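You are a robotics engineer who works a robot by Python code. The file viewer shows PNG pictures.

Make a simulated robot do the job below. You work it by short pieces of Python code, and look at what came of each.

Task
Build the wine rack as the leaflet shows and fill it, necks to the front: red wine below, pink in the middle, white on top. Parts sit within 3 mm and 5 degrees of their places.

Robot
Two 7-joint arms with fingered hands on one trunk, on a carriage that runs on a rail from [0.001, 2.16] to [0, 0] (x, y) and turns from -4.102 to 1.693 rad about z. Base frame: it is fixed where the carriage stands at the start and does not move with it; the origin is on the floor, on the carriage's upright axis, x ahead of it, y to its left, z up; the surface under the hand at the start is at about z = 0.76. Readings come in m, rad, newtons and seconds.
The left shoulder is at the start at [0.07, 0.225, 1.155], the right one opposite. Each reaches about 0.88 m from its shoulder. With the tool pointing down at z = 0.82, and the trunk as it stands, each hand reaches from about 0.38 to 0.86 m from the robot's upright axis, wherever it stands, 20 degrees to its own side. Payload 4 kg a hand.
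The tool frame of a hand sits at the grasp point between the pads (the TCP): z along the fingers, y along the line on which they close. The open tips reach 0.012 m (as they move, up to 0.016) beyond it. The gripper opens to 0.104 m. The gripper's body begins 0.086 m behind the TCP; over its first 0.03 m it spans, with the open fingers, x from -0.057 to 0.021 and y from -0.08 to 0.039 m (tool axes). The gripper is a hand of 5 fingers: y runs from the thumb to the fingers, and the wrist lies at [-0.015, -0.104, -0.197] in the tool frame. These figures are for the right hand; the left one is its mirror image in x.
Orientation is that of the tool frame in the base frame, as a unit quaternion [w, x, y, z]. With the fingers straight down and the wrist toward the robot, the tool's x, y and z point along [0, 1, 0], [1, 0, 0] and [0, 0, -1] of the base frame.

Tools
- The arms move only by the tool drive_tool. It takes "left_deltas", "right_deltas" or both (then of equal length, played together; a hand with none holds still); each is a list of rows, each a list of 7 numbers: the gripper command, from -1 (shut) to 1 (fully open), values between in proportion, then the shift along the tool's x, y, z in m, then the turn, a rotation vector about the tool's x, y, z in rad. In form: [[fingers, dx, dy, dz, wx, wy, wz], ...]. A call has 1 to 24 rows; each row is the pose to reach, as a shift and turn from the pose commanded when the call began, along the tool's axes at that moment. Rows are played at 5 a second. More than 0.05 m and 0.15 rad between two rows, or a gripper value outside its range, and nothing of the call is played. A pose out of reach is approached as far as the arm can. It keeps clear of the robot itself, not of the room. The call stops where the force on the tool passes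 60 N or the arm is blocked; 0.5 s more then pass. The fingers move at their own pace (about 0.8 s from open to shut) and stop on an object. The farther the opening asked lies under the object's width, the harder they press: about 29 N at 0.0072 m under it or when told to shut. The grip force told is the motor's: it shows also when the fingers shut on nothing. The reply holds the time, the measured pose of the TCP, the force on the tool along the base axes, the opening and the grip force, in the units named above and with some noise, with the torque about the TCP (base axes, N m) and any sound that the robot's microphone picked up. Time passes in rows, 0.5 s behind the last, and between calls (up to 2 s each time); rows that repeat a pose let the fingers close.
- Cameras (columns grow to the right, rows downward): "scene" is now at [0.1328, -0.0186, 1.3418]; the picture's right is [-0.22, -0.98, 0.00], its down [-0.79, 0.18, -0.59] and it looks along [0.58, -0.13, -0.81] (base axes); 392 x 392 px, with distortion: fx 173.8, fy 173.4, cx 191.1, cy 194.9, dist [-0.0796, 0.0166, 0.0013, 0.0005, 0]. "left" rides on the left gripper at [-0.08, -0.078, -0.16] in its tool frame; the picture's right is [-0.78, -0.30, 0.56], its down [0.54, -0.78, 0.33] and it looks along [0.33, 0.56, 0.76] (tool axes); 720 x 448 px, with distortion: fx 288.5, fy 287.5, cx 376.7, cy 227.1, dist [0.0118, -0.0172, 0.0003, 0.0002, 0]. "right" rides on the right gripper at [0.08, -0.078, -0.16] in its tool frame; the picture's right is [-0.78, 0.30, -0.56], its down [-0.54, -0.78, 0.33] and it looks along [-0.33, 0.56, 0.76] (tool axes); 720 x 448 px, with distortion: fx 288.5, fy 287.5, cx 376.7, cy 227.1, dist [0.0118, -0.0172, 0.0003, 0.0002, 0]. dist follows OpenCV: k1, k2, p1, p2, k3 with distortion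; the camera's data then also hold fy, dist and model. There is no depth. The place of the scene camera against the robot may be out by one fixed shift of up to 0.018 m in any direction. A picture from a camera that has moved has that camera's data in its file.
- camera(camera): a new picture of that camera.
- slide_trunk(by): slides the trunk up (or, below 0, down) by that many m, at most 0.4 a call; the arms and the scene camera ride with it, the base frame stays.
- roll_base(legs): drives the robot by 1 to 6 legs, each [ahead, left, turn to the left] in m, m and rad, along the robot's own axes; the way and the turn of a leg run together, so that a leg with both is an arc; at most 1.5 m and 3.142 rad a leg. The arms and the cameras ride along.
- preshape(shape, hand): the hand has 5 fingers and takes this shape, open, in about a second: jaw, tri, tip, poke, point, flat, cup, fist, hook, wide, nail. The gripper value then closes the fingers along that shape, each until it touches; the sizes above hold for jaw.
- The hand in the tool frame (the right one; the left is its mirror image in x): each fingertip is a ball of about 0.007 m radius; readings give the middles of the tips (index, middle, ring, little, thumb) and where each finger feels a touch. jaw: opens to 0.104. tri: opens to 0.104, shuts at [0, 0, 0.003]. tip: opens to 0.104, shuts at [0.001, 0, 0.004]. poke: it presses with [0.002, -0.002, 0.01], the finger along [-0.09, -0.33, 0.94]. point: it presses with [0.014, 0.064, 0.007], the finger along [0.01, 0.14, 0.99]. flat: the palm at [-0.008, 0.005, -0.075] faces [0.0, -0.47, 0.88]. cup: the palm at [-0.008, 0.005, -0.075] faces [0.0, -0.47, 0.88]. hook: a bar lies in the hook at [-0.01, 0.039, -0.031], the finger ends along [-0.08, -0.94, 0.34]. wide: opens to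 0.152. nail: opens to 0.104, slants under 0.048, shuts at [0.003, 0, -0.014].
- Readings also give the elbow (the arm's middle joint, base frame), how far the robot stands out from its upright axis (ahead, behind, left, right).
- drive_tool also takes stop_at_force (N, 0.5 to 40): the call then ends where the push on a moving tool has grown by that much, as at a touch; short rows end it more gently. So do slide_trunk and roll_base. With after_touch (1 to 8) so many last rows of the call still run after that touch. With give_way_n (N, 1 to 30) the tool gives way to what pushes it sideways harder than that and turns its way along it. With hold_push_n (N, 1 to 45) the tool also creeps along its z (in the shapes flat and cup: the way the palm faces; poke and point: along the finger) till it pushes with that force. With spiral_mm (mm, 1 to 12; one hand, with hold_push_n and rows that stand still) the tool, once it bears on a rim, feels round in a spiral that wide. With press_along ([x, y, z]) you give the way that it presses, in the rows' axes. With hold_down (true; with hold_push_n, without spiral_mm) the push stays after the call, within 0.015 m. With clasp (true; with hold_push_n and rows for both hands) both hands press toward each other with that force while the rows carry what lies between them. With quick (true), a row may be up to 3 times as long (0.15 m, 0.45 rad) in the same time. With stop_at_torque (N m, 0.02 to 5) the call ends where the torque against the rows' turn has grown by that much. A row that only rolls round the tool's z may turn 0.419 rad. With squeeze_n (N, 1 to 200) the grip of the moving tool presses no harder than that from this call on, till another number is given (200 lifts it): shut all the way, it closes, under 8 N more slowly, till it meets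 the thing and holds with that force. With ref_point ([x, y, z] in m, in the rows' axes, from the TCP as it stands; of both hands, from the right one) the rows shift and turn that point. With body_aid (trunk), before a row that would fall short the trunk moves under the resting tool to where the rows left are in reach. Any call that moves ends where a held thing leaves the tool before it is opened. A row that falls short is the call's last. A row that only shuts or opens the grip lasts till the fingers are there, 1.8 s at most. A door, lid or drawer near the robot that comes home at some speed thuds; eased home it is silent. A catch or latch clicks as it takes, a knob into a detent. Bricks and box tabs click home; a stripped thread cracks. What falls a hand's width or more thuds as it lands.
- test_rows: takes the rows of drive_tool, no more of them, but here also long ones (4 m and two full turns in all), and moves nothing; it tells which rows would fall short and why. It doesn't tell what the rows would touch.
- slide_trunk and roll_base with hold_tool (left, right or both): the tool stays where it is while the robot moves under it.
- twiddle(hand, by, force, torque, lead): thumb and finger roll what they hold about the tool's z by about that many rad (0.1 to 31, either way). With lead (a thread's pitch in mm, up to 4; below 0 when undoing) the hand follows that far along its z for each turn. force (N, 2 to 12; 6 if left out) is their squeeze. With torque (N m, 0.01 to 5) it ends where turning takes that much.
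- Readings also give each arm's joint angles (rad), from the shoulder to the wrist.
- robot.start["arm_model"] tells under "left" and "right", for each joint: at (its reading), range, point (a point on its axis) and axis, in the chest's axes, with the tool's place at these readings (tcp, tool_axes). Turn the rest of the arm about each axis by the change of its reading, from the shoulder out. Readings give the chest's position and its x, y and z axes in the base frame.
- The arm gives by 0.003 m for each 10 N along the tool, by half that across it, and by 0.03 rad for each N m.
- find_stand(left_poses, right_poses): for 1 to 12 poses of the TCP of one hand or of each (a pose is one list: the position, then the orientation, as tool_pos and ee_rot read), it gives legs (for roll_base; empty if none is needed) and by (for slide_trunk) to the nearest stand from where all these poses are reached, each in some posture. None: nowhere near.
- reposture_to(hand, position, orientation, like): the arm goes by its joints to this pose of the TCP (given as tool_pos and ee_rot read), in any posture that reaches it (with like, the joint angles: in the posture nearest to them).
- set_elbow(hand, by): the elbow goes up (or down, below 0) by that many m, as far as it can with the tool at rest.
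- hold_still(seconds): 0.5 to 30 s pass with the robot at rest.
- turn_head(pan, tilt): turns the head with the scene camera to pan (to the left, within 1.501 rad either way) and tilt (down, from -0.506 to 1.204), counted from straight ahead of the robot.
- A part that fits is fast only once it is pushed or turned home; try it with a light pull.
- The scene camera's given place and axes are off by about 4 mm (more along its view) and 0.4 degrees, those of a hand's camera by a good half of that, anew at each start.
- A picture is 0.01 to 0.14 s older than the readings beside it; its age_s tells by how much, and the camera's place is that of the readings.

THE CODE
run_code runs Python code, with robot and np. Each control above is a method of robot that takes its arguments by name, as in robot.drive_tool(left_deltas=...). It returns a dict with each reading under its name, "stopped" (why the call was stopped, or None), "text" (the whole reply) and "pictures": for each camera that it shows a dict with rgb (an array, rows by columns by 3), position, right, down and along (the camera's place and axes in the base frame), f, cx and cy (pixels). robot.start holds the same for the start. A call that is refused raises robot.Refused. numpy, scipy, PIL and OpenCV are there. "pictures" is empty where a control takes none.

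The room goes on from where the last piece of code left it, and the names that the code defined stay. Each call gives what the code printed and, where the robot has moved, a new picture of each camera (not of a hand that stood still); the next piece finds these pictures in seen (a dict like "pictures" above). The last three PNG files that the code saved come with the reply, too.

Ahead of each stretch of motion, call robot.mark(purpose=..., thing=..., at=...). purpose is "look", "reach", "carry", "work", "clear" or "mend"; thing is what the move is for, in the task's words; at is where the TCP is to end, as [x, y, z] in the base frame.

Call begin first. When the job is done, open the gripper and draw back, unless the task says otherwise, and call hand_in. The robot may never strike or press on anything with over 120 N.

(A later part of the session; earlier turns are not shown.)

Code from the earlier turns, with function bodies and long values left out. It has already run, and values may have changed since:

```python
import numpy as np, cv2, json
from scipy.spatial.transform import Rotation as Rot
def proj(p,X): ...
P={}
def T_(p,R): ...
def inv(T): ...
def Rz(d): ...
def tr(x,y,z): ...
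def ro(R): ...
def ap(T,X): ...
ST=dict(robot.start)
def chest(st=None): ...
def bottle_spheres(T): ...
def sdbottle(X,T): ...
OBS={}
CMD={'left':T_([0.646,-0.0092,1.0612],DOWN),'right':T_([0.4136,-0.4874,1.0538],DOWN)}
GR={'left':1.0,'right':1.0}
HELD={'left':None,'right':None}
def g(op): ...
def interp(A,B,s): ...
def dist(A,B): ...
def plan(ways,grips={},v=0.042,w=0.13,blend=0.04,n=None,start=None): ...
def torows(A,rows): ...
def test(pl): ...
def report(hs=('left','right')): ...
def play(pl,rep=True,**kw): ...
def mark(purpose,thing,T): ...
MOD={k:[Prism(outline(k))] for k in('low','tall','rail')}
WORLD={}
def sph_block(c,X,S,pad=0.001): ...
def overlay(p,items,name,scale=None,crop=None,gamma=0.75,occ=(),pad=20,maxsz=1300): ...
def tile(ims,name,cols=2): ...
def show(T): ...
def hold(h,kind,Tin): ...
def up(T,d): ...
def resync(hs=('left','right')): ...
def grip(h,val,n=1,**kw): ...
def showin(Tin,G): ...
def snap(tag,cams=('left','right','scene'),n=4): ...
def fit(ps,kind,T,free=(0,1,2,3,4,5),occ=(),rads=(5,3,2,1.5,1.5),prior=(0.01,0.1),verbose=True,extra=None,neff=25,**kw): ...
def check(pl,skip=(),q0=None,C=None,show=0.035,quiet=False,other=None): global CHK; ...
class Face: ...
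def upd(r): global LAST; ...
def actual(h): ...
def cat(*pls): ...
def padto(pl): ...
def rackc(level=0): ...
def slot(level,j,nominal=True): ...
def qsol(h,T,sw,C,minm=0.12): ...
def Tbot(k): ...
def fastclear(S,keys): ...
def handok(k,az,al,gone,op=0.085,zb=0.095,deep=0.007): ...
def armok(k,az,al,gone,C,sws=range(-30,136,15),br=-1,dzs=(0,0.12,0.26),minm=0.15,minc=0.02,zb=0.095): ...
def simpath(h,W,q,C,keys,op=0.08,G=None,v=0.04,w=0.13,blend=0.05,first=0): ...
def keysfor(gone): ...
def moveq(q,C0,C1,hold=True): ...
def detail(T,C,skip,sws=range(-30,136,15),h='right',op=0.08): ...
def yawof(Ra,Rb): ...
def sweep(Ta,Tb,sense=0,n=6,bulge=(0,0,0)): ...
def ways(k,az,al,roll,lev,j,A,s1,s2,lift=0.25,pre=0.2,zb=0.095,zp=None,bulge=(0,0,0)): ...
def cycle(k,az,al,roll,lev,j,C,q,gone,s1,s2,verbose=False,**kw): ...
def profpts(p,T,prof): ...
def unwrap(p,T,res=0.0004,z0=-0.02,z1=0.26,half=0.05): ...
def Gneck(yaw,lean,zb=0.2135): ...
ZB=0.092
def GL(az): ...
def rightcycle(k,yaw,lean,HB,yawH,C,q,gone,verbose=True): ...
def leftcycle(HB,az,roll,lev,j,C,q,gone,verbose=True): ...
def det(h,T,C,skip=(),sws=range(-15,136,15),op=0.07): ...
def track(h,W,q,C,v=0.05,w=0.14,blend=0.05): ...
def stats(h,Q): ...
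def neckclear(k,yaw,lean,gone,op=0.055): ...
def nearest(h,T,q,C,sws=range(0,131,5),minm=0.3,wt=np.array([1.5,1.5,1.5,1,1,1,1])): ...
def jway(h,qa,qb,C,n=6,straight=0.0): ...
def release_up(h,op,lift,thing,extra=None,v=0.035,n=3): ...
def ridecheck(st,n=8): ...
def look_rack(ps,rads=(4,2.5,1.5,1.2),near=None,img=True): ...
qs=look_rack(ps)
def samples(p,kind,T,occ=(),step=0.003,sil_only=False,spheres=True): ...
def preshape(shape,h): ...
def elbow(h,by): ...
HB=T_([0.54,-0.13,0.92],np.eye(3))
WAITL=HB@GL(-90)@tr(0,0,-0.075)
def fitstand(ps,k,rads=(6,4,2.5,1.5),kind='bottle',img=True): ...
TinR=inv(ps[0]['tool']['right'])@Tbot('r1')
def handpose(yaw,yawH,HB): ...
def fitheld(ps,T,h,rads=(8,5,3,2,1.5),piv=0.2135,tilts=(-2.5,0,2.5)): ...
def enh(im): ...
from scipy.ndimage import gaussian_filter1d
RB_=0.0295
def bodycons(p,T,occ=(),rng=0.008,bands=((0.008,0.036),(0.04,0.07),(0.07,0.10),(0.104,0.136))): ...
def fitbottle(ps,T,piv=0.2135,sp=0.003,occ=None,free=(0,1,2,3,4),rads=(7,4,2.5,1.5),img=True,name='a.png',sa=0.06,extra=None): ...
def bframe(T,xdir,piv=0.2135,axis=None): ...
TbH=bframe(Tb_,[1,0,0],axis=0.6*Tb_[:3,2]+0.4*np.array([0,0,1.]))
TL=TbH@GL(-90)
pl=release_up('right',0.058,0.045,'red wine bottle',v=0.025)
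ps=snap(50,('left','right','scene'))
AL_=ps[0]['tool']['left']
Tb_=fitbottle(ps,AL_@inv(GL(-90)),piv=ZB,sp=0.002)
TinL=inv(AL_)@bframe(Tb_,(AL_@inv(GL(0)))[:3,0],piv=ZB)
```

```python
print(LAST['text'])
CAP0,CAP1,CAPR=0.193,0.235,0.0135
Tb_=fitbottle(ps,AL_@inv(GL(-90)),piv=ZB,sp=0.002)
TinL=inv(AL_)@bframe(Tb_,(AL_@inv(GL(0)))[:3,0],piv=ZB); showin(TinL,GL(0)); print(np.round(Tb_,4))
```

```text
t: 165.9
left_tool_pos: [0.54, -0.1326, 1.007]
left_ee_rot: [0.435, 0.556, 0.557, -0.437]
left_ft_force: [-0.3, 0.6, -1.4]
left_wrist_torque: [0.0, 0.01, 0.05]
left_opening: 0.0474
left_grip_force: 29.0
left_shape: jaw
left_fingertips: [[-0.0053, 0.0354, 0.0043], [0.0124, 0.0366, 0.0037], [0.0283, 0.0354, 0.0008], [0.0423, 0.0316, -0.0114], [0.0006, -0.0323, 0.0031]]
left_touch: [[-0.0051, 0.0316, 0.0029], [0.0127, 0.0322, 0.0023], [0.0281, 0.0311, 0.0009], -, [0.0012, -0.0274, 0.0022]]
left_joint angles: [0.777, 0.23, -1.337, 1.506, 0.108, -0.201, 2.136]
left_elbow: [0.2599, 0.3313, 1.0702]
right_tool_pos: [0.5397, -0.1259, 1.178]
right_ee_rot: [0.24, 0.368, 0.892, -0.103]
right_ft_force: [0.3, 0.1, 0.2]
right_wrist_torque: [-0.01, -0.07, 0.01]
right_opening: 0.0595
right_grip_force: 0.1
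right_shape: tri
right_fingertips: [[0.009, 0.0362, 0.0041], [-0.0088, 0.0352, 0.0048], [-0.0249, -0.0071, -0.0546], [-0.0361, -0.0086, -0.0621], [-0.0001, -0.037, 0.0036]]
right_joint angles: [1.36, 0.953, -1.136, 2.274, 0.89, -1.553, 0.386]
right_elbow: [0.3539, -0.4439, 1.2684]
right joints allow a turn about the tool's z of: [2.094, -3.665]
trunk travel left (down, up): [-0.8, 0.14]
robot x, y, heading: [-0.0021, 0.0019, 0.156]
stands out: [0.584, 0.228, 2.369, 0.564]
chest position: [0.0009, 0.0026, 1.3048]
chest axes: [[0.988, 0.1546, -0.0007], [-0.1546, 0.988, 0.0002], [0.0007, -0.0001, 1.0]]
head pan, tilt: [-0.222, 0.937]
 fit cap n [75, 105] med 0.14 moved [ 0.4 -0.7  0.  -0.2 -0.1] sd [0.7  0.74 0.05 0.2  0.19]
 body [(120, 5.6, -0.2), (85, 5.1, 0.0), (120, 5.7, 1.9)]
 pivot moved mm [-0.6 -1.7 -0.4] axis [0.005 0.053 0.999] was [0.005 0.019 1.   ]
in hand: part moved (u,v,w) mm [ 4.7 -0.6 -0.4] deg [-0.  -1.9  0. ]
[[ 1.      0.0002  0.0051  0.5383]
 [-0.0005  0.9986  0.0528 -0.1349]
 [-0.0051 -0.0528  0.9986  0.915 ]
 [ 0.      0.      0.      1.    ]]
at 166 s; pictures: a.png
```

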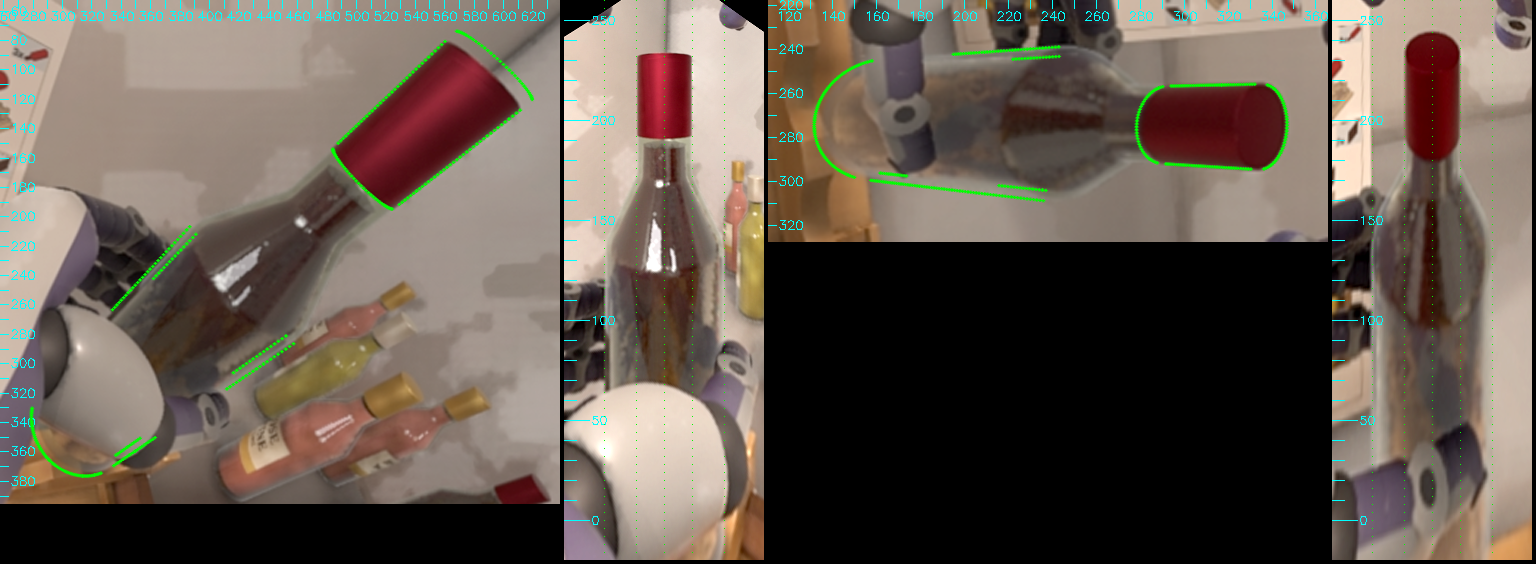

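```python
CAP0,CAP1,CAPR=0.1945,0.234,0.0135
T50=fitbottle(ps,AL_@inv(GL(-90)),piv=ZB,sp=0.002,img=False)
r=robot.hold_still(seconds=0.6); upd(r); report(('left',)); print(ST['left_fingertips'])
ps=snap(51,('left','right','scene')); AL_=ps[0]['tool']['left']
Tb_=fitbottle(ps,T50,piv=ZB,sp=0.002)
```

```text
fit cap n [96, 83] med 0.29 moved [ 0.7 -1.1  0.1 -0.3 -0.2] sd [0.78 0.78 0.06 0.21 0.21]
 body [(120, 5.6, -0.4), (85, 5.1, 0.3), (120, 5.7, 2.2)]
 pivot moved mm [-0.  -2.2 -2. ] axis [0.002 0.055 0.999] was [0.005 0.019 1.   ]
left pos [ 0.54   -0.1326  1.0069] off mm [ 0.7  1.7 -1.9] deg [ 0.1 -0.1 -0. ] F [0.6, -0.1, -0.8] M [-0.05, 0.03, 0.01] open 0.0474 grip 28.9 q [ 0.78  0.23 -1.34  1.51  0.11 -0.2   2.14] elbow [0.26 0.33 1.07]
   t: 166.5 | left_mean force: [-0.05, -0.35, -0.94] | left_touch: [[-0.0048, 0.0305, 0.0026], [0.0117, 0.0318, 0.0026], [0.0286, 0.0312, 0.0007], -, [0.0009, -0.0267, 0.0019]] | right_mean force: [0.07, -0.03, 0.15] | chest position: [0.0009, 0.0026, 1.3048]
[[-0.0053, 0.0354, 0.0043], [0.0124, 0.0366, 0.0037], [0.0283, 0.0354, 0.0008], [0.0423, 0.0316, -0.0114], [0.0006, -0.0323, 0.0031]]
 fit cap n [96, 79] med 0.34 moved [ 0.7 -1.1  0.1 -0.3 -0.2] sd [0.78 0.76 0.06 0.21 0.21]
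 body [(120, 5.7, -0.4), (85, 5.1, 0.5), (120, 5.7, 2.5)]
 pivot moved mm [-0.2  0.2 -0.1] axis [0.002 0.056 0.998] was [0.002 0.055 0.999]
at 167 s; pictures: scene, a.png
```

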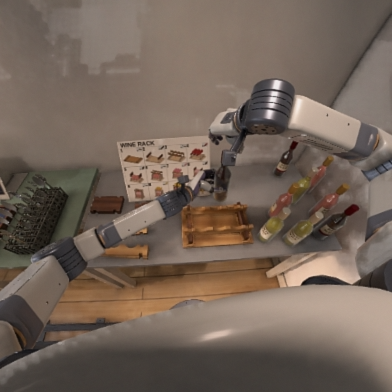

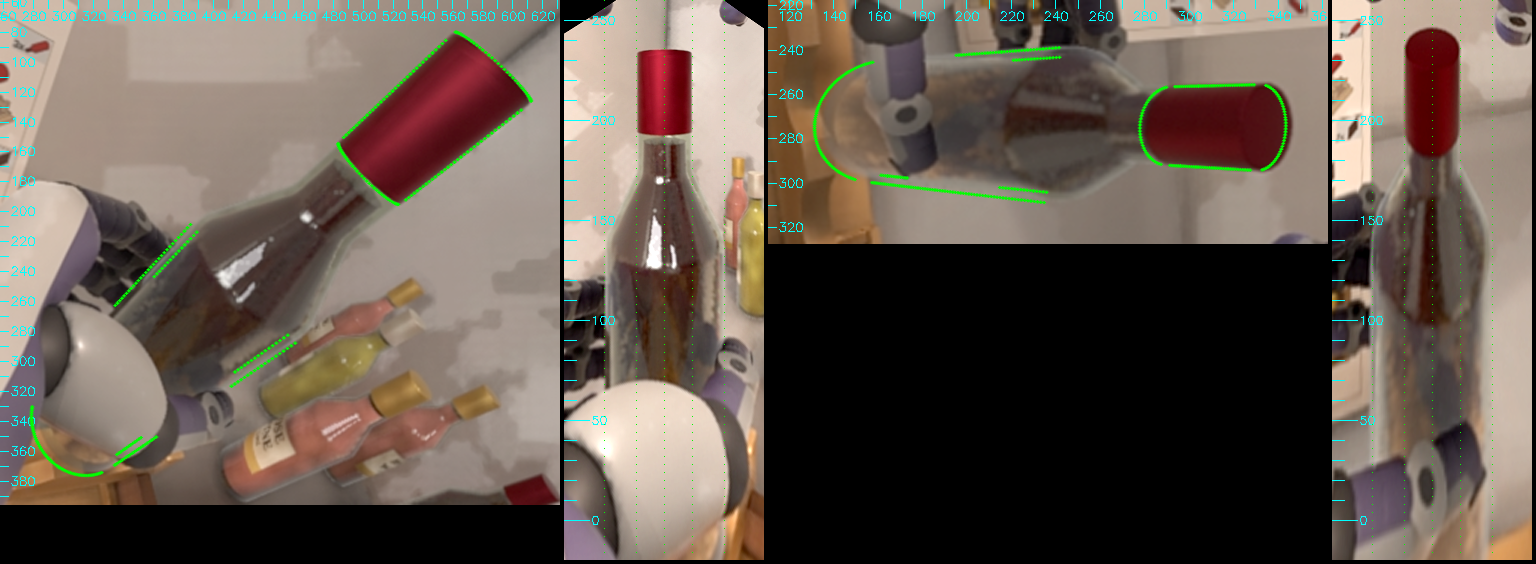

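```python
TinL=inv(AL_)@bframe(Tb_,(AL_@inv(GL(0)))[:3,0],piv=ZB); hold('left','bottle',TinL)
pp=[P[t] for t in('right45','left45','scene45','left48','left51','right48','right46','scene51')]
for k in('r2','p3','w3','p1','p2','r3','w2','w1'):
    T=fit(pp,'cap',Tbot(k),free=(0,1),rads=(3,2,1.5),occ=list(WORLD.values()),prior=(0.004,0.1)); print(k,show(T)); OBS[k]=('bottle',T)
def draw(p,lines,scale=1.5,gamma=0.7):
    im=(np.clip(p['rgb']/255.,0,1)**gamma*255).astype(np.uint8); im=cv2.resize(im,None,fx=scale,fy=scale,interpolation=cv2.INTER_CUBIC)
    for a,b in lines:
        for q in proj(p,np.linspace(a,b,40)):
            if not np.isnan(q).any(): cv2.circle(im,(int((q[0]+0.5)*scale),int((q[1]+0.5)*scale)),1,(0,255,0),-1)
    return im
Lw=[([0.87,-0.685,0.76],[0.87,0.2,0.76]),([0.87,-0.685,0.76],[0.87,-0.685,1.3]),([0.87,-0.685,0.76],[0.32,-0.685,0.76])]
tile([draw(P[t],Lw,1.25) for t in('right45','left45','right48')]+[draw(P['scene45'],Lw,1.43)],'a.png')
```

```text
fit cap n [8, 76, 37, 96, 81, 29] med 0.32 moved [ 8.1 -5.6] sd [0.22 0.35]
r2 [ 0.7931 -0.548   0.76  ] yaw 90.00
 fit cap n [30, 100, 26, 101, 99, 43, 56] med 0.42 moved [ 5.6 -4.3] sd [0.1  0.32]
p3 [ 0.6661 -0.6544  0.76  ] yaw 90.00
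 fit cap n [77, 99, 101, 99, 94, 42, 99] med 0.34 moved [ 5.7 -7.1] sd [0.06 0.13]
w3 [ 0.5997 -0.5461  0.76  ] yaw 90.00
 fit cap n [99, 99, 99, 100, 99] med 0.20 moved [ 2.8 -2.8] sd [0.06 0.19]
p1 [ 0.5198 -0.4223  0.76  ] yaw 90.00
 fit cap n [35, 41, 35, 34, 41] med 0.18 moved [  4.2 -11. ] sd [0.07 0.36]
p2 [ 0.5043 -0.6322  0.76  ] yaw 90.00
 fit cap n [99, 99, 99, 98, 99] med 0.27 moved [ 3.1 -4.8] sd [0.06 0.26]
r3 [ 0.4061 -0.6108  0.76  ] yaw 90.00
 fit cap n [78, 100, 78, 57, 100] med 0.35 moved [ 1.5 -6.1] sd [0.08 0.23]
w2 [ 0.3855 -0.4521  0.76  ] yaw 90.00
 fit cap n [87, 100, 89, 63, 98] med 0.37 moved [ 1.9 -4.8] sd [0.06 0.15]
w1 [ 0.4112 -0.3398  0.76  ] yaw 90.00
at 167 s; pictures: a.png
```

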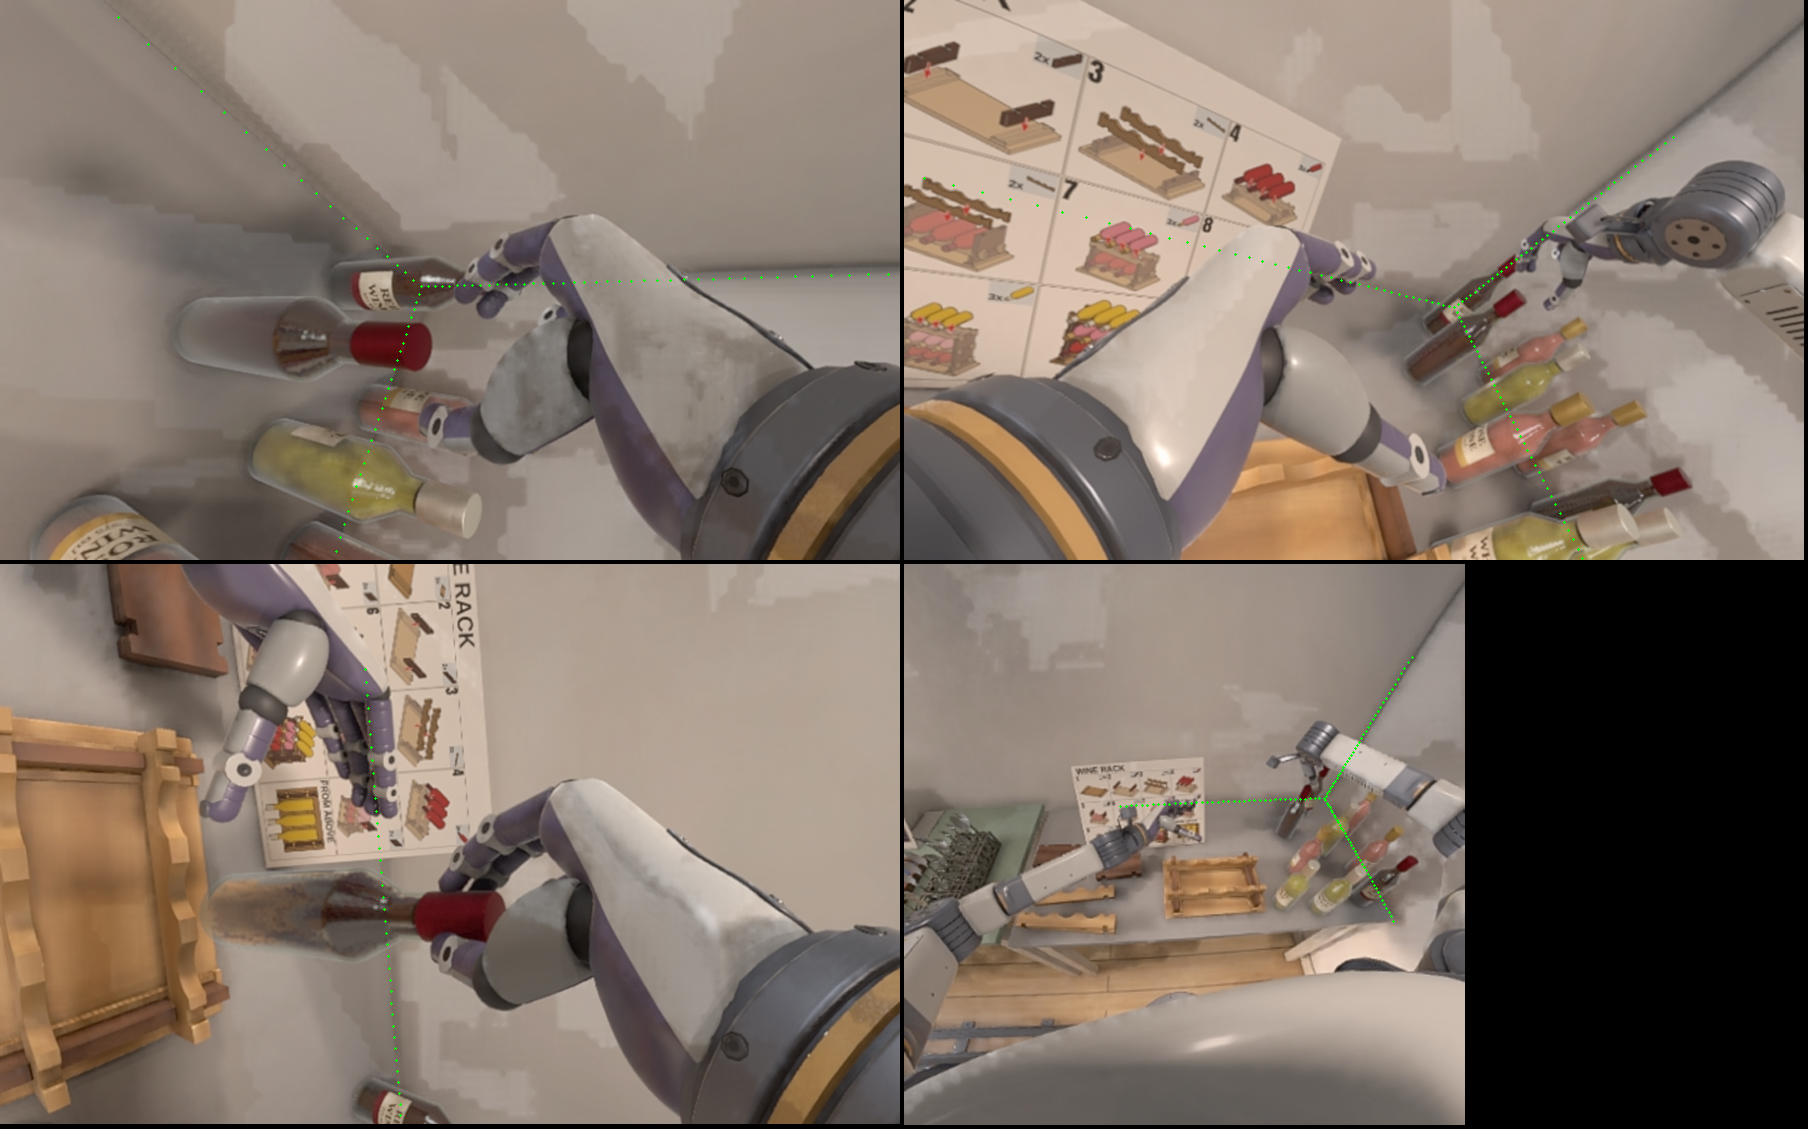

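```python
OBS['wallx']=('box',T_([1.378,0,1.0],np.eye(3)),OBS['wallx'][2])
ROLL=45
def placepose(lev,j,Tin,roll=ROLL): return slot(lev,j,False)@ro(Rz(roll))@inv(Tin)
def delay(pl,h,n):
    pl[h]=[(CMD[h],GR[h])]*n+pl[h]; return pl
resync()
Tp=placepose(0,-1,TinL); G=Gneck(15,35); PRE=up(Tbot('r2')@G,0.05)
pll=plan({'left':[up(Tp,0.08),up(Tp,0.02)]},v=0.035,w=0.125,blend=0.05)
plr=plan({'right':[tr(0.03,-0.10,0.005)@CMD['right'],up(PRE,0.04),PRE]},v=0.04,blend=0.05,n=len(pll['left'])-2)
pl=padto({**pll,**plr}); check(pl); test(pl)
Q,e=track('right',[PRE,Tbot('r2')@G],check(pl,quiet=True)['right'],chest()); print(Q[-1].round(2),e)
```

```text
rows 18 self (0.027, 'held', 'finger0.0', 0)
  left margin 0.41 err 0.0001 0.000 q [ 0.59  0.01 -1.29  1.12 -0.75  0.41  1.05] sw 44 elbow [0.23 0.25 1.03]
  right margin 0.24 err 0.0002 0.000 q [ 1.19  0.92 -1.15  0.73  0.95 -0.68 -0.34] sw 79 elbow [ 0.35 -0.43  1.23]
  near: [('l', 'railF0', 0.004, 'held', 17), ('l', 'railB0', 0.005, 'held', 17), ('r', 'r2', 0.023, 'finger0.0', 15), ('r', 'wallx', 0.034, 'finger1.2', 14)]
  test: every row is in reach
[ 1.13  0.86 -1.15  0.62  0.97 -0.57 -0.37] 0.00014935641504143838
at 167 s; pictures: scene
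```

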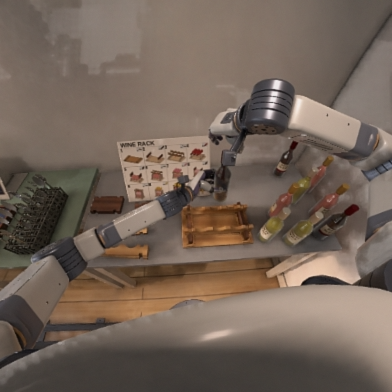

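```python
pll=plan({'left':[up(Tp,0.085),up(Tp,0.025)]},v=0.035,w=0.12,blend=0.05)
plr=plan({'right':[tr(0.03,-0.10,0.005)@CMD['right'],up(PRE,0.04),PRE]},v=0.04,blend=0.05,n=len(pll['left'])-2)
pl=padto({**pll,**plr}); check(pl)
mark('carry','red wine bottle',Tp); play(pl)
def berr(T,S):
    d=lambda z:((ap(T,[0,0,z])-ap(S,[0,0,z]))*1e3).round(1)
    print('bottle - slot at back rail',d(0.023),'front rail',d(0.123))
def look_bottle(tag,lev,j,Tin,cams=('left','scene'),near=None,h='left',roll=None):
    global ps,qs
    ps=snap(tag,cams); A=ps[0]['tool'][h]; T=A@Tin
    for p in ps: p['S']=np.vstack([p['S'],bottle_spheres(T)])
    qs=look_rack(ps,near=near,img=False)
    Tq=fitbottle(qs,T,piv=ZB,sp=0.002,sa=0.1); S_=slot(lev,j,False); berr(Tq,S_)
    Tq=bframe(Tq,T[:3,0],piv=ZB); D=inv(T)@Tq; print(' in hand moved',((ap(D,[0,0,ZB])-[0,0,ZB])*1e3).round(1),np.degrees(Rot.from_matrix(D[:3,:3]).as_rotvec()).round(1))
    return Tq,inv(A)@Tq,S_
Tb_,TinL,S=look_bottle(52,0,-1,TinL)
```

```text
rows 18 self (0.027, 'held', 'finger0.0', 0)
  left margin 0.42 err 0.0001 0.000 q [ 0.6   0.01 -1.3   1.14 -0.75  0.4   1.07] sw 45 elbow [0.23 0.25 1.03]
  right margin 0.24 err 0.0002 0.000 q [ 1.19  0.92 -1.15  0.73  0.95 -0.68 -0.34] sw 79 elbow [ 0.35 -0.43  1.23]
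  near: [('l', 'railF0', 0.009, 'held', 17), ('l', 'railB0', 0.01, 'held', 17), ('r', 'r2', 0.023, 'finger0.0', 15), ('r', 'wallx', 0.034, 'finger1.2', 14)]
left pos [ 0.4638 -0.2028  0.8815] off mm [-2.  -1.1  2.6] deg [-0.2 -0.1 -0.2] F [0.5, 0.2, -1.0] M [-0.01, 0.02, -0.02] open 0.0461 grip 29.3 q [ 0.62  0.02 -1.32  1.15 -0.7   0.38  1.05] elbow [0.24 0.25 1.03]
right pos [ 0.7923 -0.5448  1.0301] off mm [-0.3  1.5  4.1] deg [ 0.  -0.  -0.2] F [-0.1, -0.4, 0.7] M [-0.02, 0.02, -0.03] open 0.0595 grip 0.0 q [ 1.2   0.93 -1.16  0.75  0.94 -0.7  -0.32] elbow [ 0.35 -0.43  1.24]
   t: 171.4 | left_touch: [[-0.006, 0.0309, 0.0028], [0.0111, 0.0301, 0.0035], [0.0261, 0.0293, 0.001], -, [-0.0006, -0.0282, 0.0024]] | left joints allow a turn about the tool's z of: [2.793, -1.222] | right joints allow a turn about the tool's z of: [1.396, -0.349] | chest position: [0.0008, 0.0025, 1.3057]
l/base 142 0.36 | l/lowR 83 0.17 | l/railB0 69 0.20 | l/railF0 87 0.19 | s/base 294 0.35 | s/lowL 47 0.24 | s/lowR 18 0.22 | s/railB0 31 0.17 | s/railF0 142 0.25
 cams [[0.0, 0.0, 0.0], [0.7, -1.3, 0.4]]
base [ 0.4875 -0.1285  0.76  ] yaw 90.01
 fit cap n [96, 100] med 0.21 moved [ 0.  0.  0.  0. -0.] sd [1.35 0.93 0.06 0.25 0.36]
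 body [(120, 5.0, -0.0)]
 pivot moved mm [-0.9  0.5 -0.8] axis [-1.    -0.029  0.009] was [-1.     0.006 -0.001]
bottle - slot at back rail [-2.9  2.4 26.2] front rail [-2.9 -1.4 27.2]
 in hand moved [ 0.2 -0.9  0.9] [-1.8  1.  -0. ]
at 171 s; pictures: scene, right, left, a.png
```

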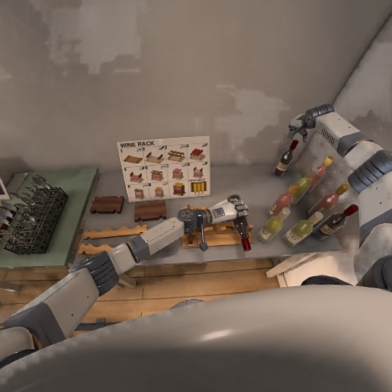

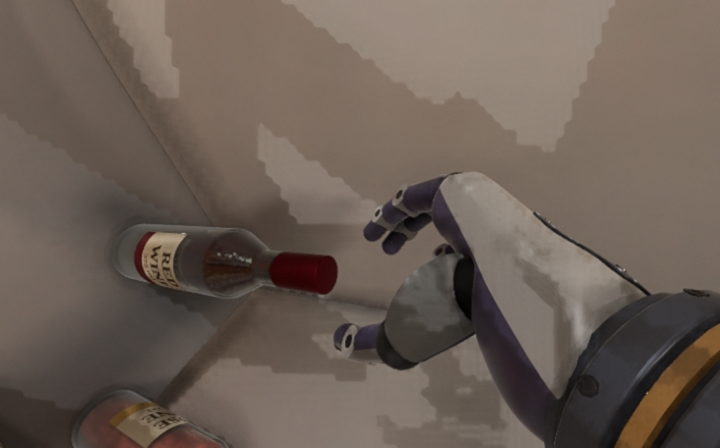

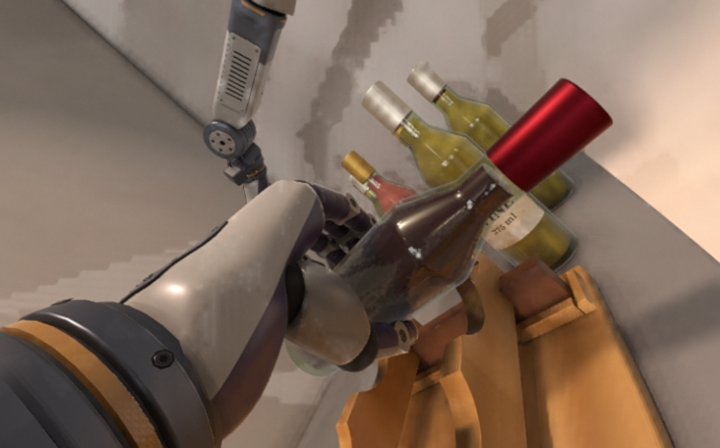

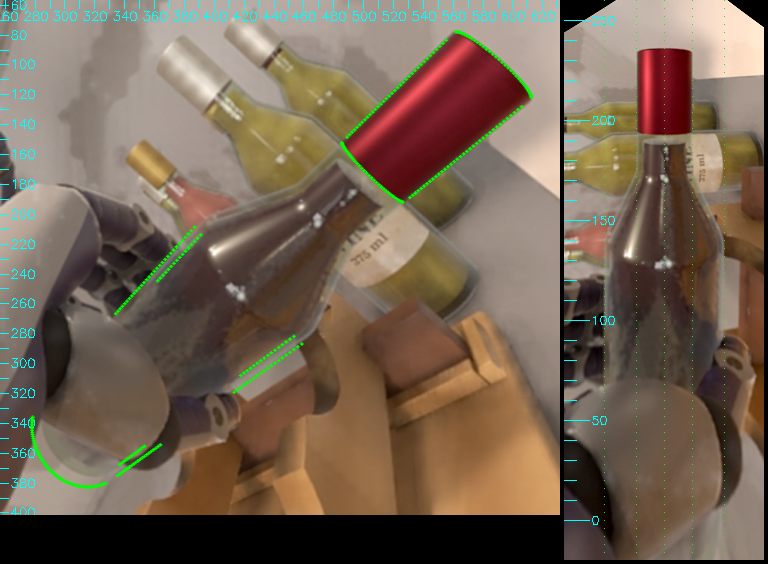

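```python
def lower_bottle(h,Tb_,S,roll=ROLL,force=6,over=0.005):
    Sr=S@ro(Rz(roll)); D=inv(Sr)@Tb_; Sr=Sr@ro(Rz(np.degrees(np.arctan2(D[1,0],D[0,0]))))
    A=actual(h); CMD[h]=A; dz=ap(Tb_,[0,0,ZB])[2]-ap(Sr,[0,0,ZB])[2]; Ti=inv(Tb_)@A
    Tt=up(Sr,0.008)@Ti; rows=plan({h:Tt},v=0.007,w=0.03)[h]+[(up(Sr,z)@Ti,GR[h]) for z in np.arange(0.006,-over-1e-4,-0.002)]
    F0=np.array(ST[h+'_ft_force']); r=robot.drive_tool(**{h+'_deltas':torows(CMD[h],rows)},stop_at_force=force); upd(r); A2=actual(h); CMD[h]=A2 if r['stopped'] else rows[-1][0]
    print('stopped:',bool(r['stopped']),'| down mm',round((A[2,3]-A2[2,3])*1e3,1),'of',round(dz*1e3,1),'dF',(np.array(ST[h+'_ft_force'])-F0).round(1)); report((h,)); return A2@inv(A)@Tb_
T3=lower_bottle('left',Tb_,S)
Tb_,TinL,S=look_bottle(53,0,-1,TinL)
```

```text
stopped: False | down mm 26.3 of 26.9 dF [-0.6  1.5  6. ]
left pos [ 0.4684 -0.2014  0.8557] off mm [1.8 2.7 5.1] deg [-0.2 -0.2  0.3] F [-0.1, 1.7, 5.0] M [-0.1, -0.08, 0.02] open 0.0461 grip 29.2 q [ 0.62 -0.03 -1.33  0.99 -0.57  0.5   0.88] elbow [0.24 0.24 1.03]
   t: 174.1 | left_touch: [[-0.0056, 0.0302, 0.0019], [0.0117, 0.0308, 0.003], [0.0269, 0.0312, 0.0005], -, [0.0009, -0.0275, 0.0024]] | left joints allow a turn about the tool's z of: [2.269, -1.047] | chest position: [0.0011, 0.0019, 1.3036]
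l/base 181 0.76 | l/lowR 23 0.10 | l/railB0 51 0.17 | l/railF0 78 0.28 | s/base 330 0.35 | s/lowL 50 0.45 | s/lowR 49 0.20 | s/railB0 64 0.42 | s/railF0 129 0.40
 cams [[0.0, 0.0, 0.0], [0.8, -0.6, 0.8]]
base [ 0.4871 -0.1277  0.76  ] yaw 90.06
 fit cap n [96, 99] med 0.29 moved [-0. -0. -0. -0.  0.] sd [1.34 0.99 0.06 0.27 0.36]
 body []
 pivot moved mm [0.2 0.4 1. ] axis [-0.999  0.026 -0.021] was [-1.     0.004 -0.002]
bottle - slot at back rail [1.9 0.1 3.7] front rail [1.9 1.7 1.6]
 in hand moved [-1.   0.4 -0.2] [ 1.6 -0.2 -0. ]
at 174 s; pictures: scene, left, a.png
```

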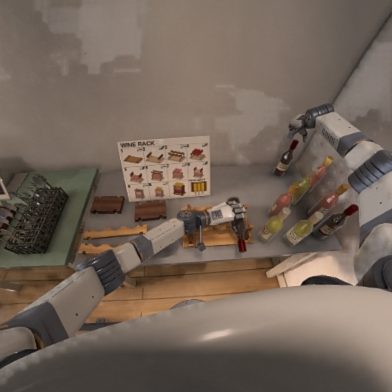

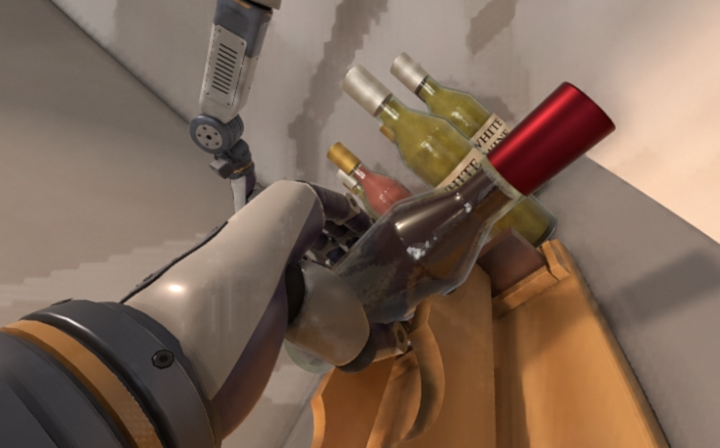

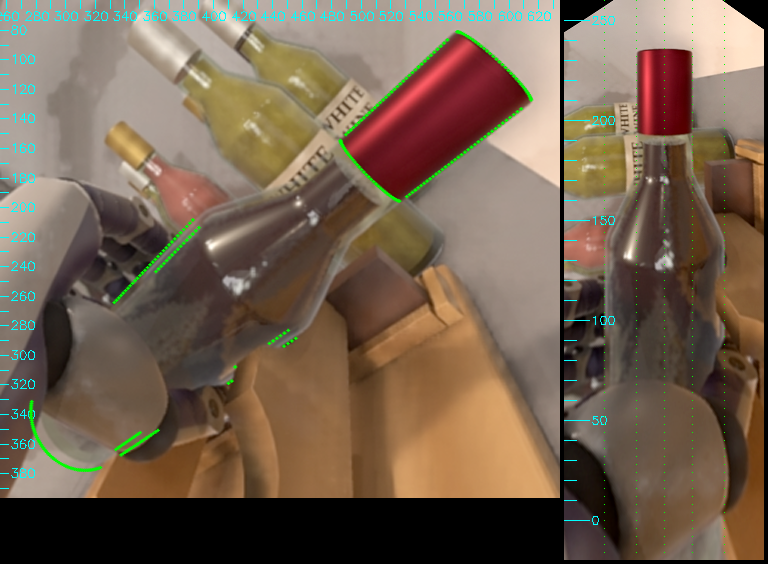

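```python
def addbottle(name,T): OBS[name]=('bottle',T)
addbottle('s0R',slot(0,-1,False)@tr(0,0,-0.002))
pr=snap(54,('right','scene'))
Tr=fit(pr,'cap',Tbot('r2'),free=(0,1),rads=(10,6,4,2.5,1.5),occ=list(WORLD.values()),prior=(0.008,0.1)); print(show(Tr))
overlay(pr[0],[('bottle',Tr)],'b.png',maxsz=800)
OBS['r2']=('bottle',Tr); Tg=Tr@G
def leftreturn(op=0.074,back=0.06):
    resync(('left',)); HELD['left']=None; A=CMD['left']; GR['left']=g(op)
    return cat({'left':[(A,g(op))]*3},plan({'left':[A@tr(0,0,-back),WAITL]},grips={'left':[g(op),1.0]},v=0.035,w=0.135,blend=0.03))
pll=leftreturn(); resync(('right',))
n=len(pll['left']); plr=plan({'right':Tg},v=0.012); plr=delay(plr,'right',max(0,n-len(plr['right'])-1))
pl=padto({**pll,**plr}); check(pl); test(pl)
```

```text
fit cap n [99, 95] med 0.19 moved [-1.   2.6] sd [0.1  0.11]
[ 0.792  -0.5455  0.76  ] yaw 90.00
rows 20 self (0.296, 'finger3.1', 'cam', 2)
  left margin 0.38 err 0.0001 0.000 q [ 0.85  0.43 -1.36  1.66  0.29 -0.19  2.05] sw 66 elbow [0.26 0.4  1.1 ]
  right margin 0.61 err 0.0002 0.000 q [ 1.13  0.87 -1.16  0.65  0.96 -0.58 -0.33] sw 82 elbow [ 0.35 -0.42  1.21]
  near: [('l', 's0R', 0.004, 'thumb.1', 0), ('l', 'railF0', 0.009, 'thumb.2', 0), ('r', 'r2', 0.014, 'finger0.0', 15), ('l', 'base', 0.033, 'thumb.0', 0), ('r', 'wallx', 0.035, 'finger1.2', 18)]
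  test: every row is in reach
at 174 s; pictures: scene, b.png
```

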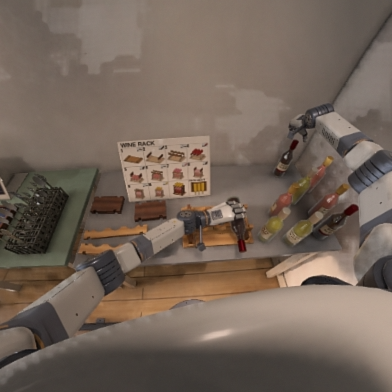

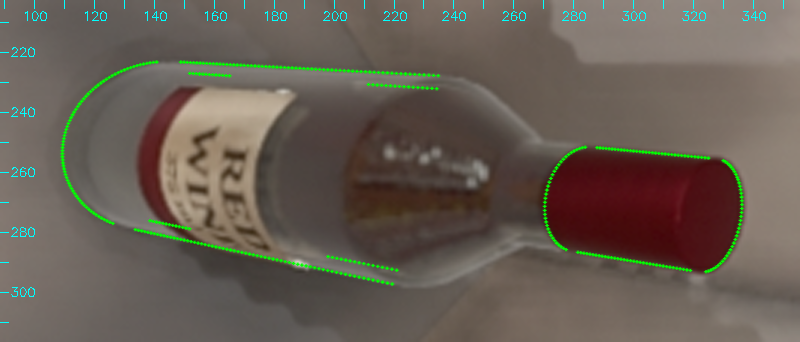

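```python
mark('clear','red wine bottle',WAITL); play(pl)
def neckgrip(Tg):
    print('off',((inv(Tg)@actual('right'))[:3,3]*1e3).round(1),ST['right_touch'])
    grip('right',-1,n=2,squeeze_n=28); tc=ST['right_touch'] or [None]*5
    ok=ST['right_grip_force']>20 and all(tc[i] is not None for i in(0,1,4)) and ST['right_opening']>0.012; print('grip ok',ok); return ok
mark('reach','red wine bottle',Tg)
ok=neckgrip(Tg)
ps=snap(55,('right','left','scene'))
```

```text
left pos [ 0.5399 -0.0642  1.0274] off mm [-0.1 -1.6 -4. ] deg [ 0.2  0.2 -0.1] F [-0.4, -0.2, -0.6] M [0.01, -0.03, 0.01] open 0.1026 grip 0.1 q [ 0.84  0.42 -1.35  1.64  0.34 -0.18  2.  ] elbow [0.25 0.39 1.1 ]
right pos [ 0.7939 -0.5492  0.9744] off mm [ 2.3 -5.4 -1.6] deg [-0.   0.1  0.4] F [0.6, 0.2, 0.4] M [0.02, -0.01, -0.02] open 0.0595 grip 0.1 q [ 1.13  0.84 -1.13  0.58  0.99 -0.56 -0.42] elbow [ 0.36 -0.41  1.21]
   t: 180.8 | left joints allow a turn about the tool's z of: [2.269, -3.142] | right joints allow a turn about the tool's z of: [0.0, 0.0] | chest position: [-0.0002, 0.001, 1.3042]
off [-2.7  0.5  5. ] None
right pos [ 0.7938 -0.5492  0.9744] off mm [ 2.2 -5.4 -1.6] deg [0.1 0.  0.2] F [0.5, -0.4, -0.3] M [0.03, 0.01, 0.0] open 0.0174 grip 19.0 q [ 1.13  0.84 -1.13  0.58  0.99 -0.56 -0.42] elbow [ 0.36 -0.41  1.21]
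   t: 183.0 | left_mean force: [-0.24, 0.01, -0.04] | right_mean force: [-0.02, -0.18, -0.23] | right_touch: [[0.0081, 0.0134, 0.0055], [-0.0064, 0.0095, 0.0022], -, -, [0.0008, -0.0129, 0.0026]] | right joints allow a turn about the tool's z of: [0.0, 0.0] | chest position: [-0.0004, 0.0009, 1.3042]
grip ok False
at 183 s; pictures: scene, right, left
```

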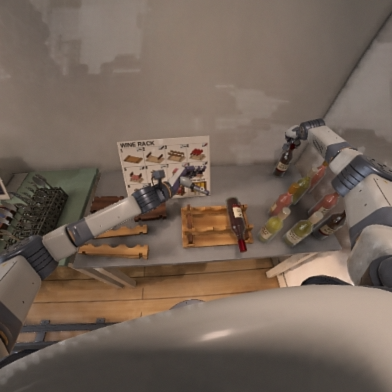

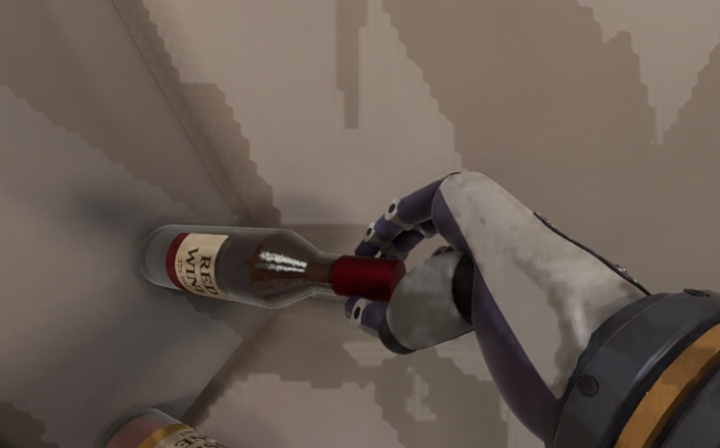

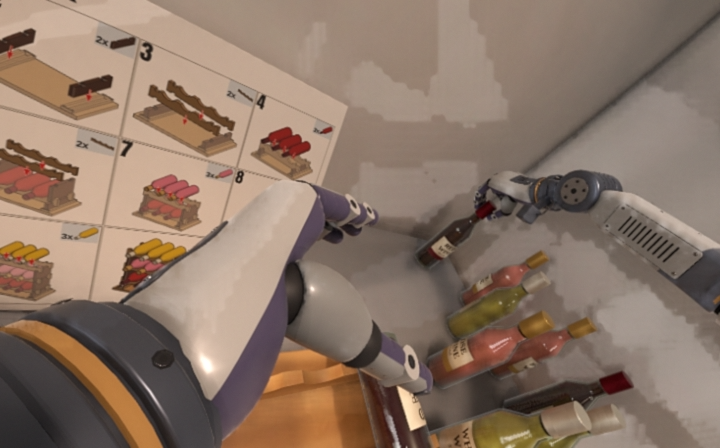

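```python
print(ST['right_fingertips'])
Tb_=fitbottle(ps[:2],Tbot('r2'),piv=0.0,sp=0.002,sa=0.03)
A=ps[0]['tool']['right']; print('tips in bottle frame',(ap(inv(Tb_),ap(A,np.array(ST['right_fingertips'])[[0,1,4]]))*1e3).round(1))
grip('right',-1,n=1,squeeze_n=28); print(ST['right_fingertips'])
```

```text
[[0.0083, 0.018, 0.0036], [-0.0084, 0.0122, 0.0031], [-0.0245, -0.007, -0.0591], [-0.0359, -0.0085, -0.0653], [0.0, -0.0178, 0.0029]]
 fit cap n [64, 61] med 0.32 moved [ 0.6 -0.5 -0.  -0.1 -0.2] sd [1.17 1.27 0.18 0.35 0.33]
 body [(22, 4.8, 0.1), (55, 5.1, -0.1), (85, 5.2, 0.1), (120, 6.7, 0.0), (22, 4.5, -2.5), (85, 5.4, -1.9), (120, 5.4, -0.6)]
 pivot moved mm [-0.9  0.6  1.1] axis [-0.002  0.009  1.   ] was [0. 0. 1.]
tips in bottle frame [[ 18.7   3.8 204.6]
 [ 16.6 -10.8 214.4]
 [-14.1 -11.8 209.8]]
right pos [ 0.7939 -0.5492  0.9744] off mm [ 2.3 -5.4 -1.6] deg [0.1 0.  0.2] F [-1.0, -0.1, -0.4] M [0.03, -0.01, -0.02] open 0.0171 grip 19.6 q [ 1.13  0.84 -1.13  0.58  0.99 -0.56 -0.42] elbow [ 0.36 -0.41  1.21]
   t: 183.5 | left_mean force: [-0.2, -0.23, 0.0] | right_mean force: [-0.22, -0.59, -0.04] | right_touch: [[0.0078, 0.0143, 0.0048], [-0.0062, 0.0099, 0.0014], -, -, [0.0012, -0.0125, 0.0024]] | right joints allow a turn about the tool's z of: [0.0, 0.0] | chest position: [-0.0003, 0.0009, 1.3042]
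[[0.0083, 0.018, 0.0036], [-0.0084, 0.0122, 0.0031], [-0.0251, -0.006, -0.0628], [-0.0365, -0.0075, -0.0687], [0.0, -0.0178, 0.0029]]
at 184 s; pictures: scene, a.png
```

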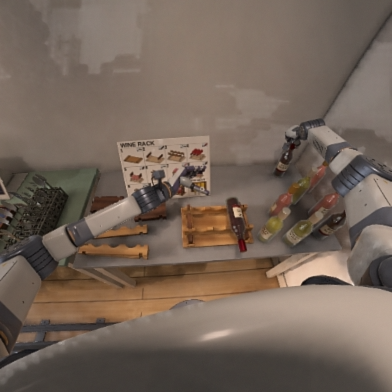

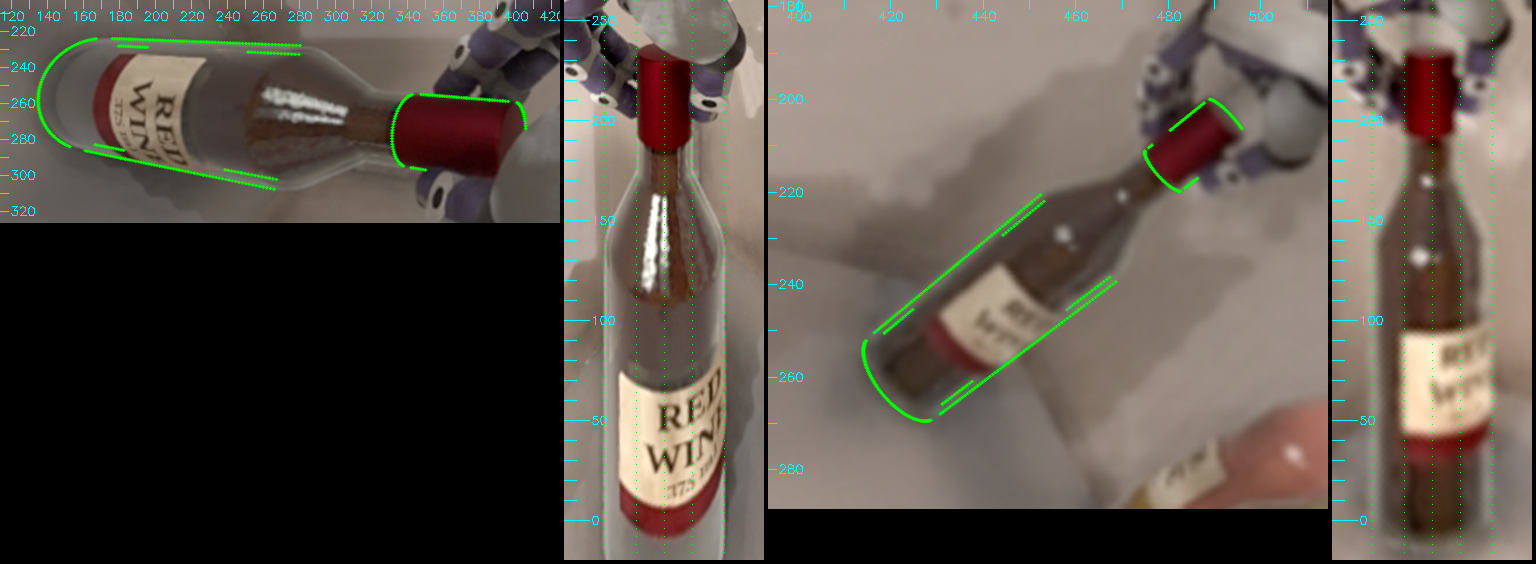

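```python
mark('mend','red wine bottle',Tg)
resync(('right',)); A=CMD['right']; Tgo=T_(Tb_[:3,3]*[1,1,0]+[0,0,0.76]+[0,0.001,0],np.eye(3))@G; d=Tgo[:3,3]-A[:3,3]; print(d.round(4))
Tn=tr(*(d*np.array([1.1,1.1,0.5])))@A
play({'right':[(A,g(0.042)),(A,g(0.042)),(interp(A,Tn,0.6),g(0.042)),(Tn,g(0.042))]},rep=False)
pr=snap(56,('right','left')); T_2=fit(pr,'cap',Tbot('r2'),free=(0,1),rads=(5,3,2,1.5),prior=(0.005,0.1)); print(show(T_2)); OBS['r2']=('bottle',T_2)
def tipsin(T,h='right'):
    tp=np.array(ST[h+'_fingertips']); m=((tp[0]+tp[1])/2+tp[4])/2; return (ap(inv(T),ap(actual(h),m))*1e3).round(1)
print('pinch centre in bottle frame',tipsin(T_2))
```

```text
[-0.0027  0.0064  0.0026]
 fit cap n [62, 98] med 0.36 moved [-0.3  1. ] sd [0.09 0.1 ]
[ 0.7917 -0.5444  0.76  ] yaw 90.00
pinch centre in bottle frame [ -0.4   2.8 211.7]
at 186 s; pictures: scene, right
```

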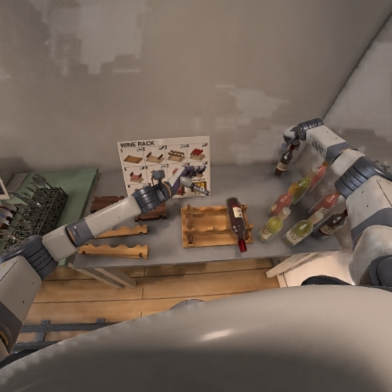

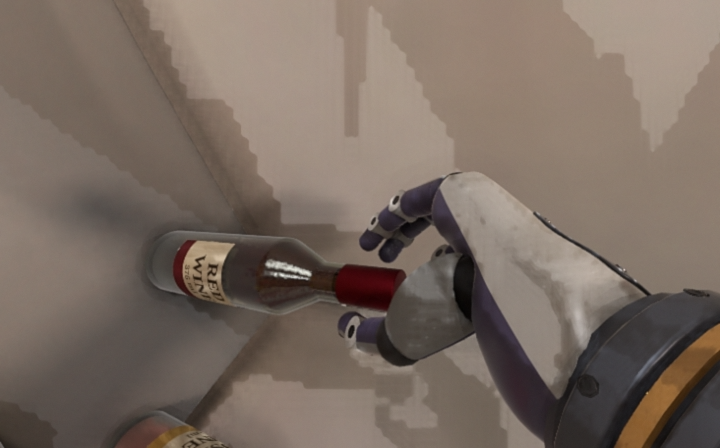

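```python
mark('reach','red wine bottle',Tg); CMD['right']=actual('right')
ok=neckgrip(Tg); print(ST['right_fingertips'])
def carry_neck(k,via,THR,v=0.032,go=True):
    A=CMD['right']; pl=plan({'right':list(via)+[THR]},v=v,w=0.1,blend=0.06)
    pl['right']=[(up(A,0.002),-1)]+[(T,gr) for T,gr in pl['right'] if dist(T,A)[0]>0.004]
    check(pl); ok=test(pl) and CHK['self_'][0]>0.012 and min([v[0] for kk,v in CHK['worst'].items() if kk[1]!='table'])>0.008
    if ok and go: mark('carry',k,THR); return play(pl)
    return False
if ok:
    TinR=inv(actual('right'))@Tbot('r2'); OBS.pop('r2'); hold('right','bottle',TinR); resync(('right',)); A=CMD['right']
    THR=handpose(15,45,HB)
    if carry_neck('red wine bottle',[T_([A[0,3]-0.03,A[1,3]+0.04,1.09],A[:3,:3]),T_([0.66,-0.33,1.135],interp(A,THR,0.5)[:3,:3])],THR):
        ps=snap(57,('right','left','scene')); Tb_=fitbottle(ps,ps[0]['tool']['right']@TinR)
```

```text
off [ 4.3  1.4 -1.2] None
right pos [ 0.7917 -0.5395  0.9751] off mm [-0.1 -0.1  0.7] deg [0.1 0.  0. ] F [-0.8, 0.0, -0.1] M [0.02, 0.02, 0.06] open 0.0148 grip 19.5 q [ 1.12  0.87 -1.14  0.65  0.94 -0.59 -0.34] elbow [ 0.35 -0.42  1.21]
   t: 187.6 | left_mean force: [0.01, -0.02, 0.19] | right_mean force: [-0.18, 0.42, 0.01] | right_touch: [[0.0077, 0.0085, 0.0055], [-0.0089, 0.0129, 0.0041], -, -, [-0.0014, -0.0136, 0.0043]] | right joints allow a turn about the tool's z of: [0.0, 0.0] | chest position: [-0.0002, 0.0011, 1.3042]
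grip ok False
[[0.0092, 0.0117, 0.0037], [-0.0097, 0.017, 0.0038], [-0.0238, -0.0067, -0.063], [-0.0356, -0.008, -0.0677], [0.0003, -0.0181, 0.0028]]
at 188 s; pictures: scene, right
```

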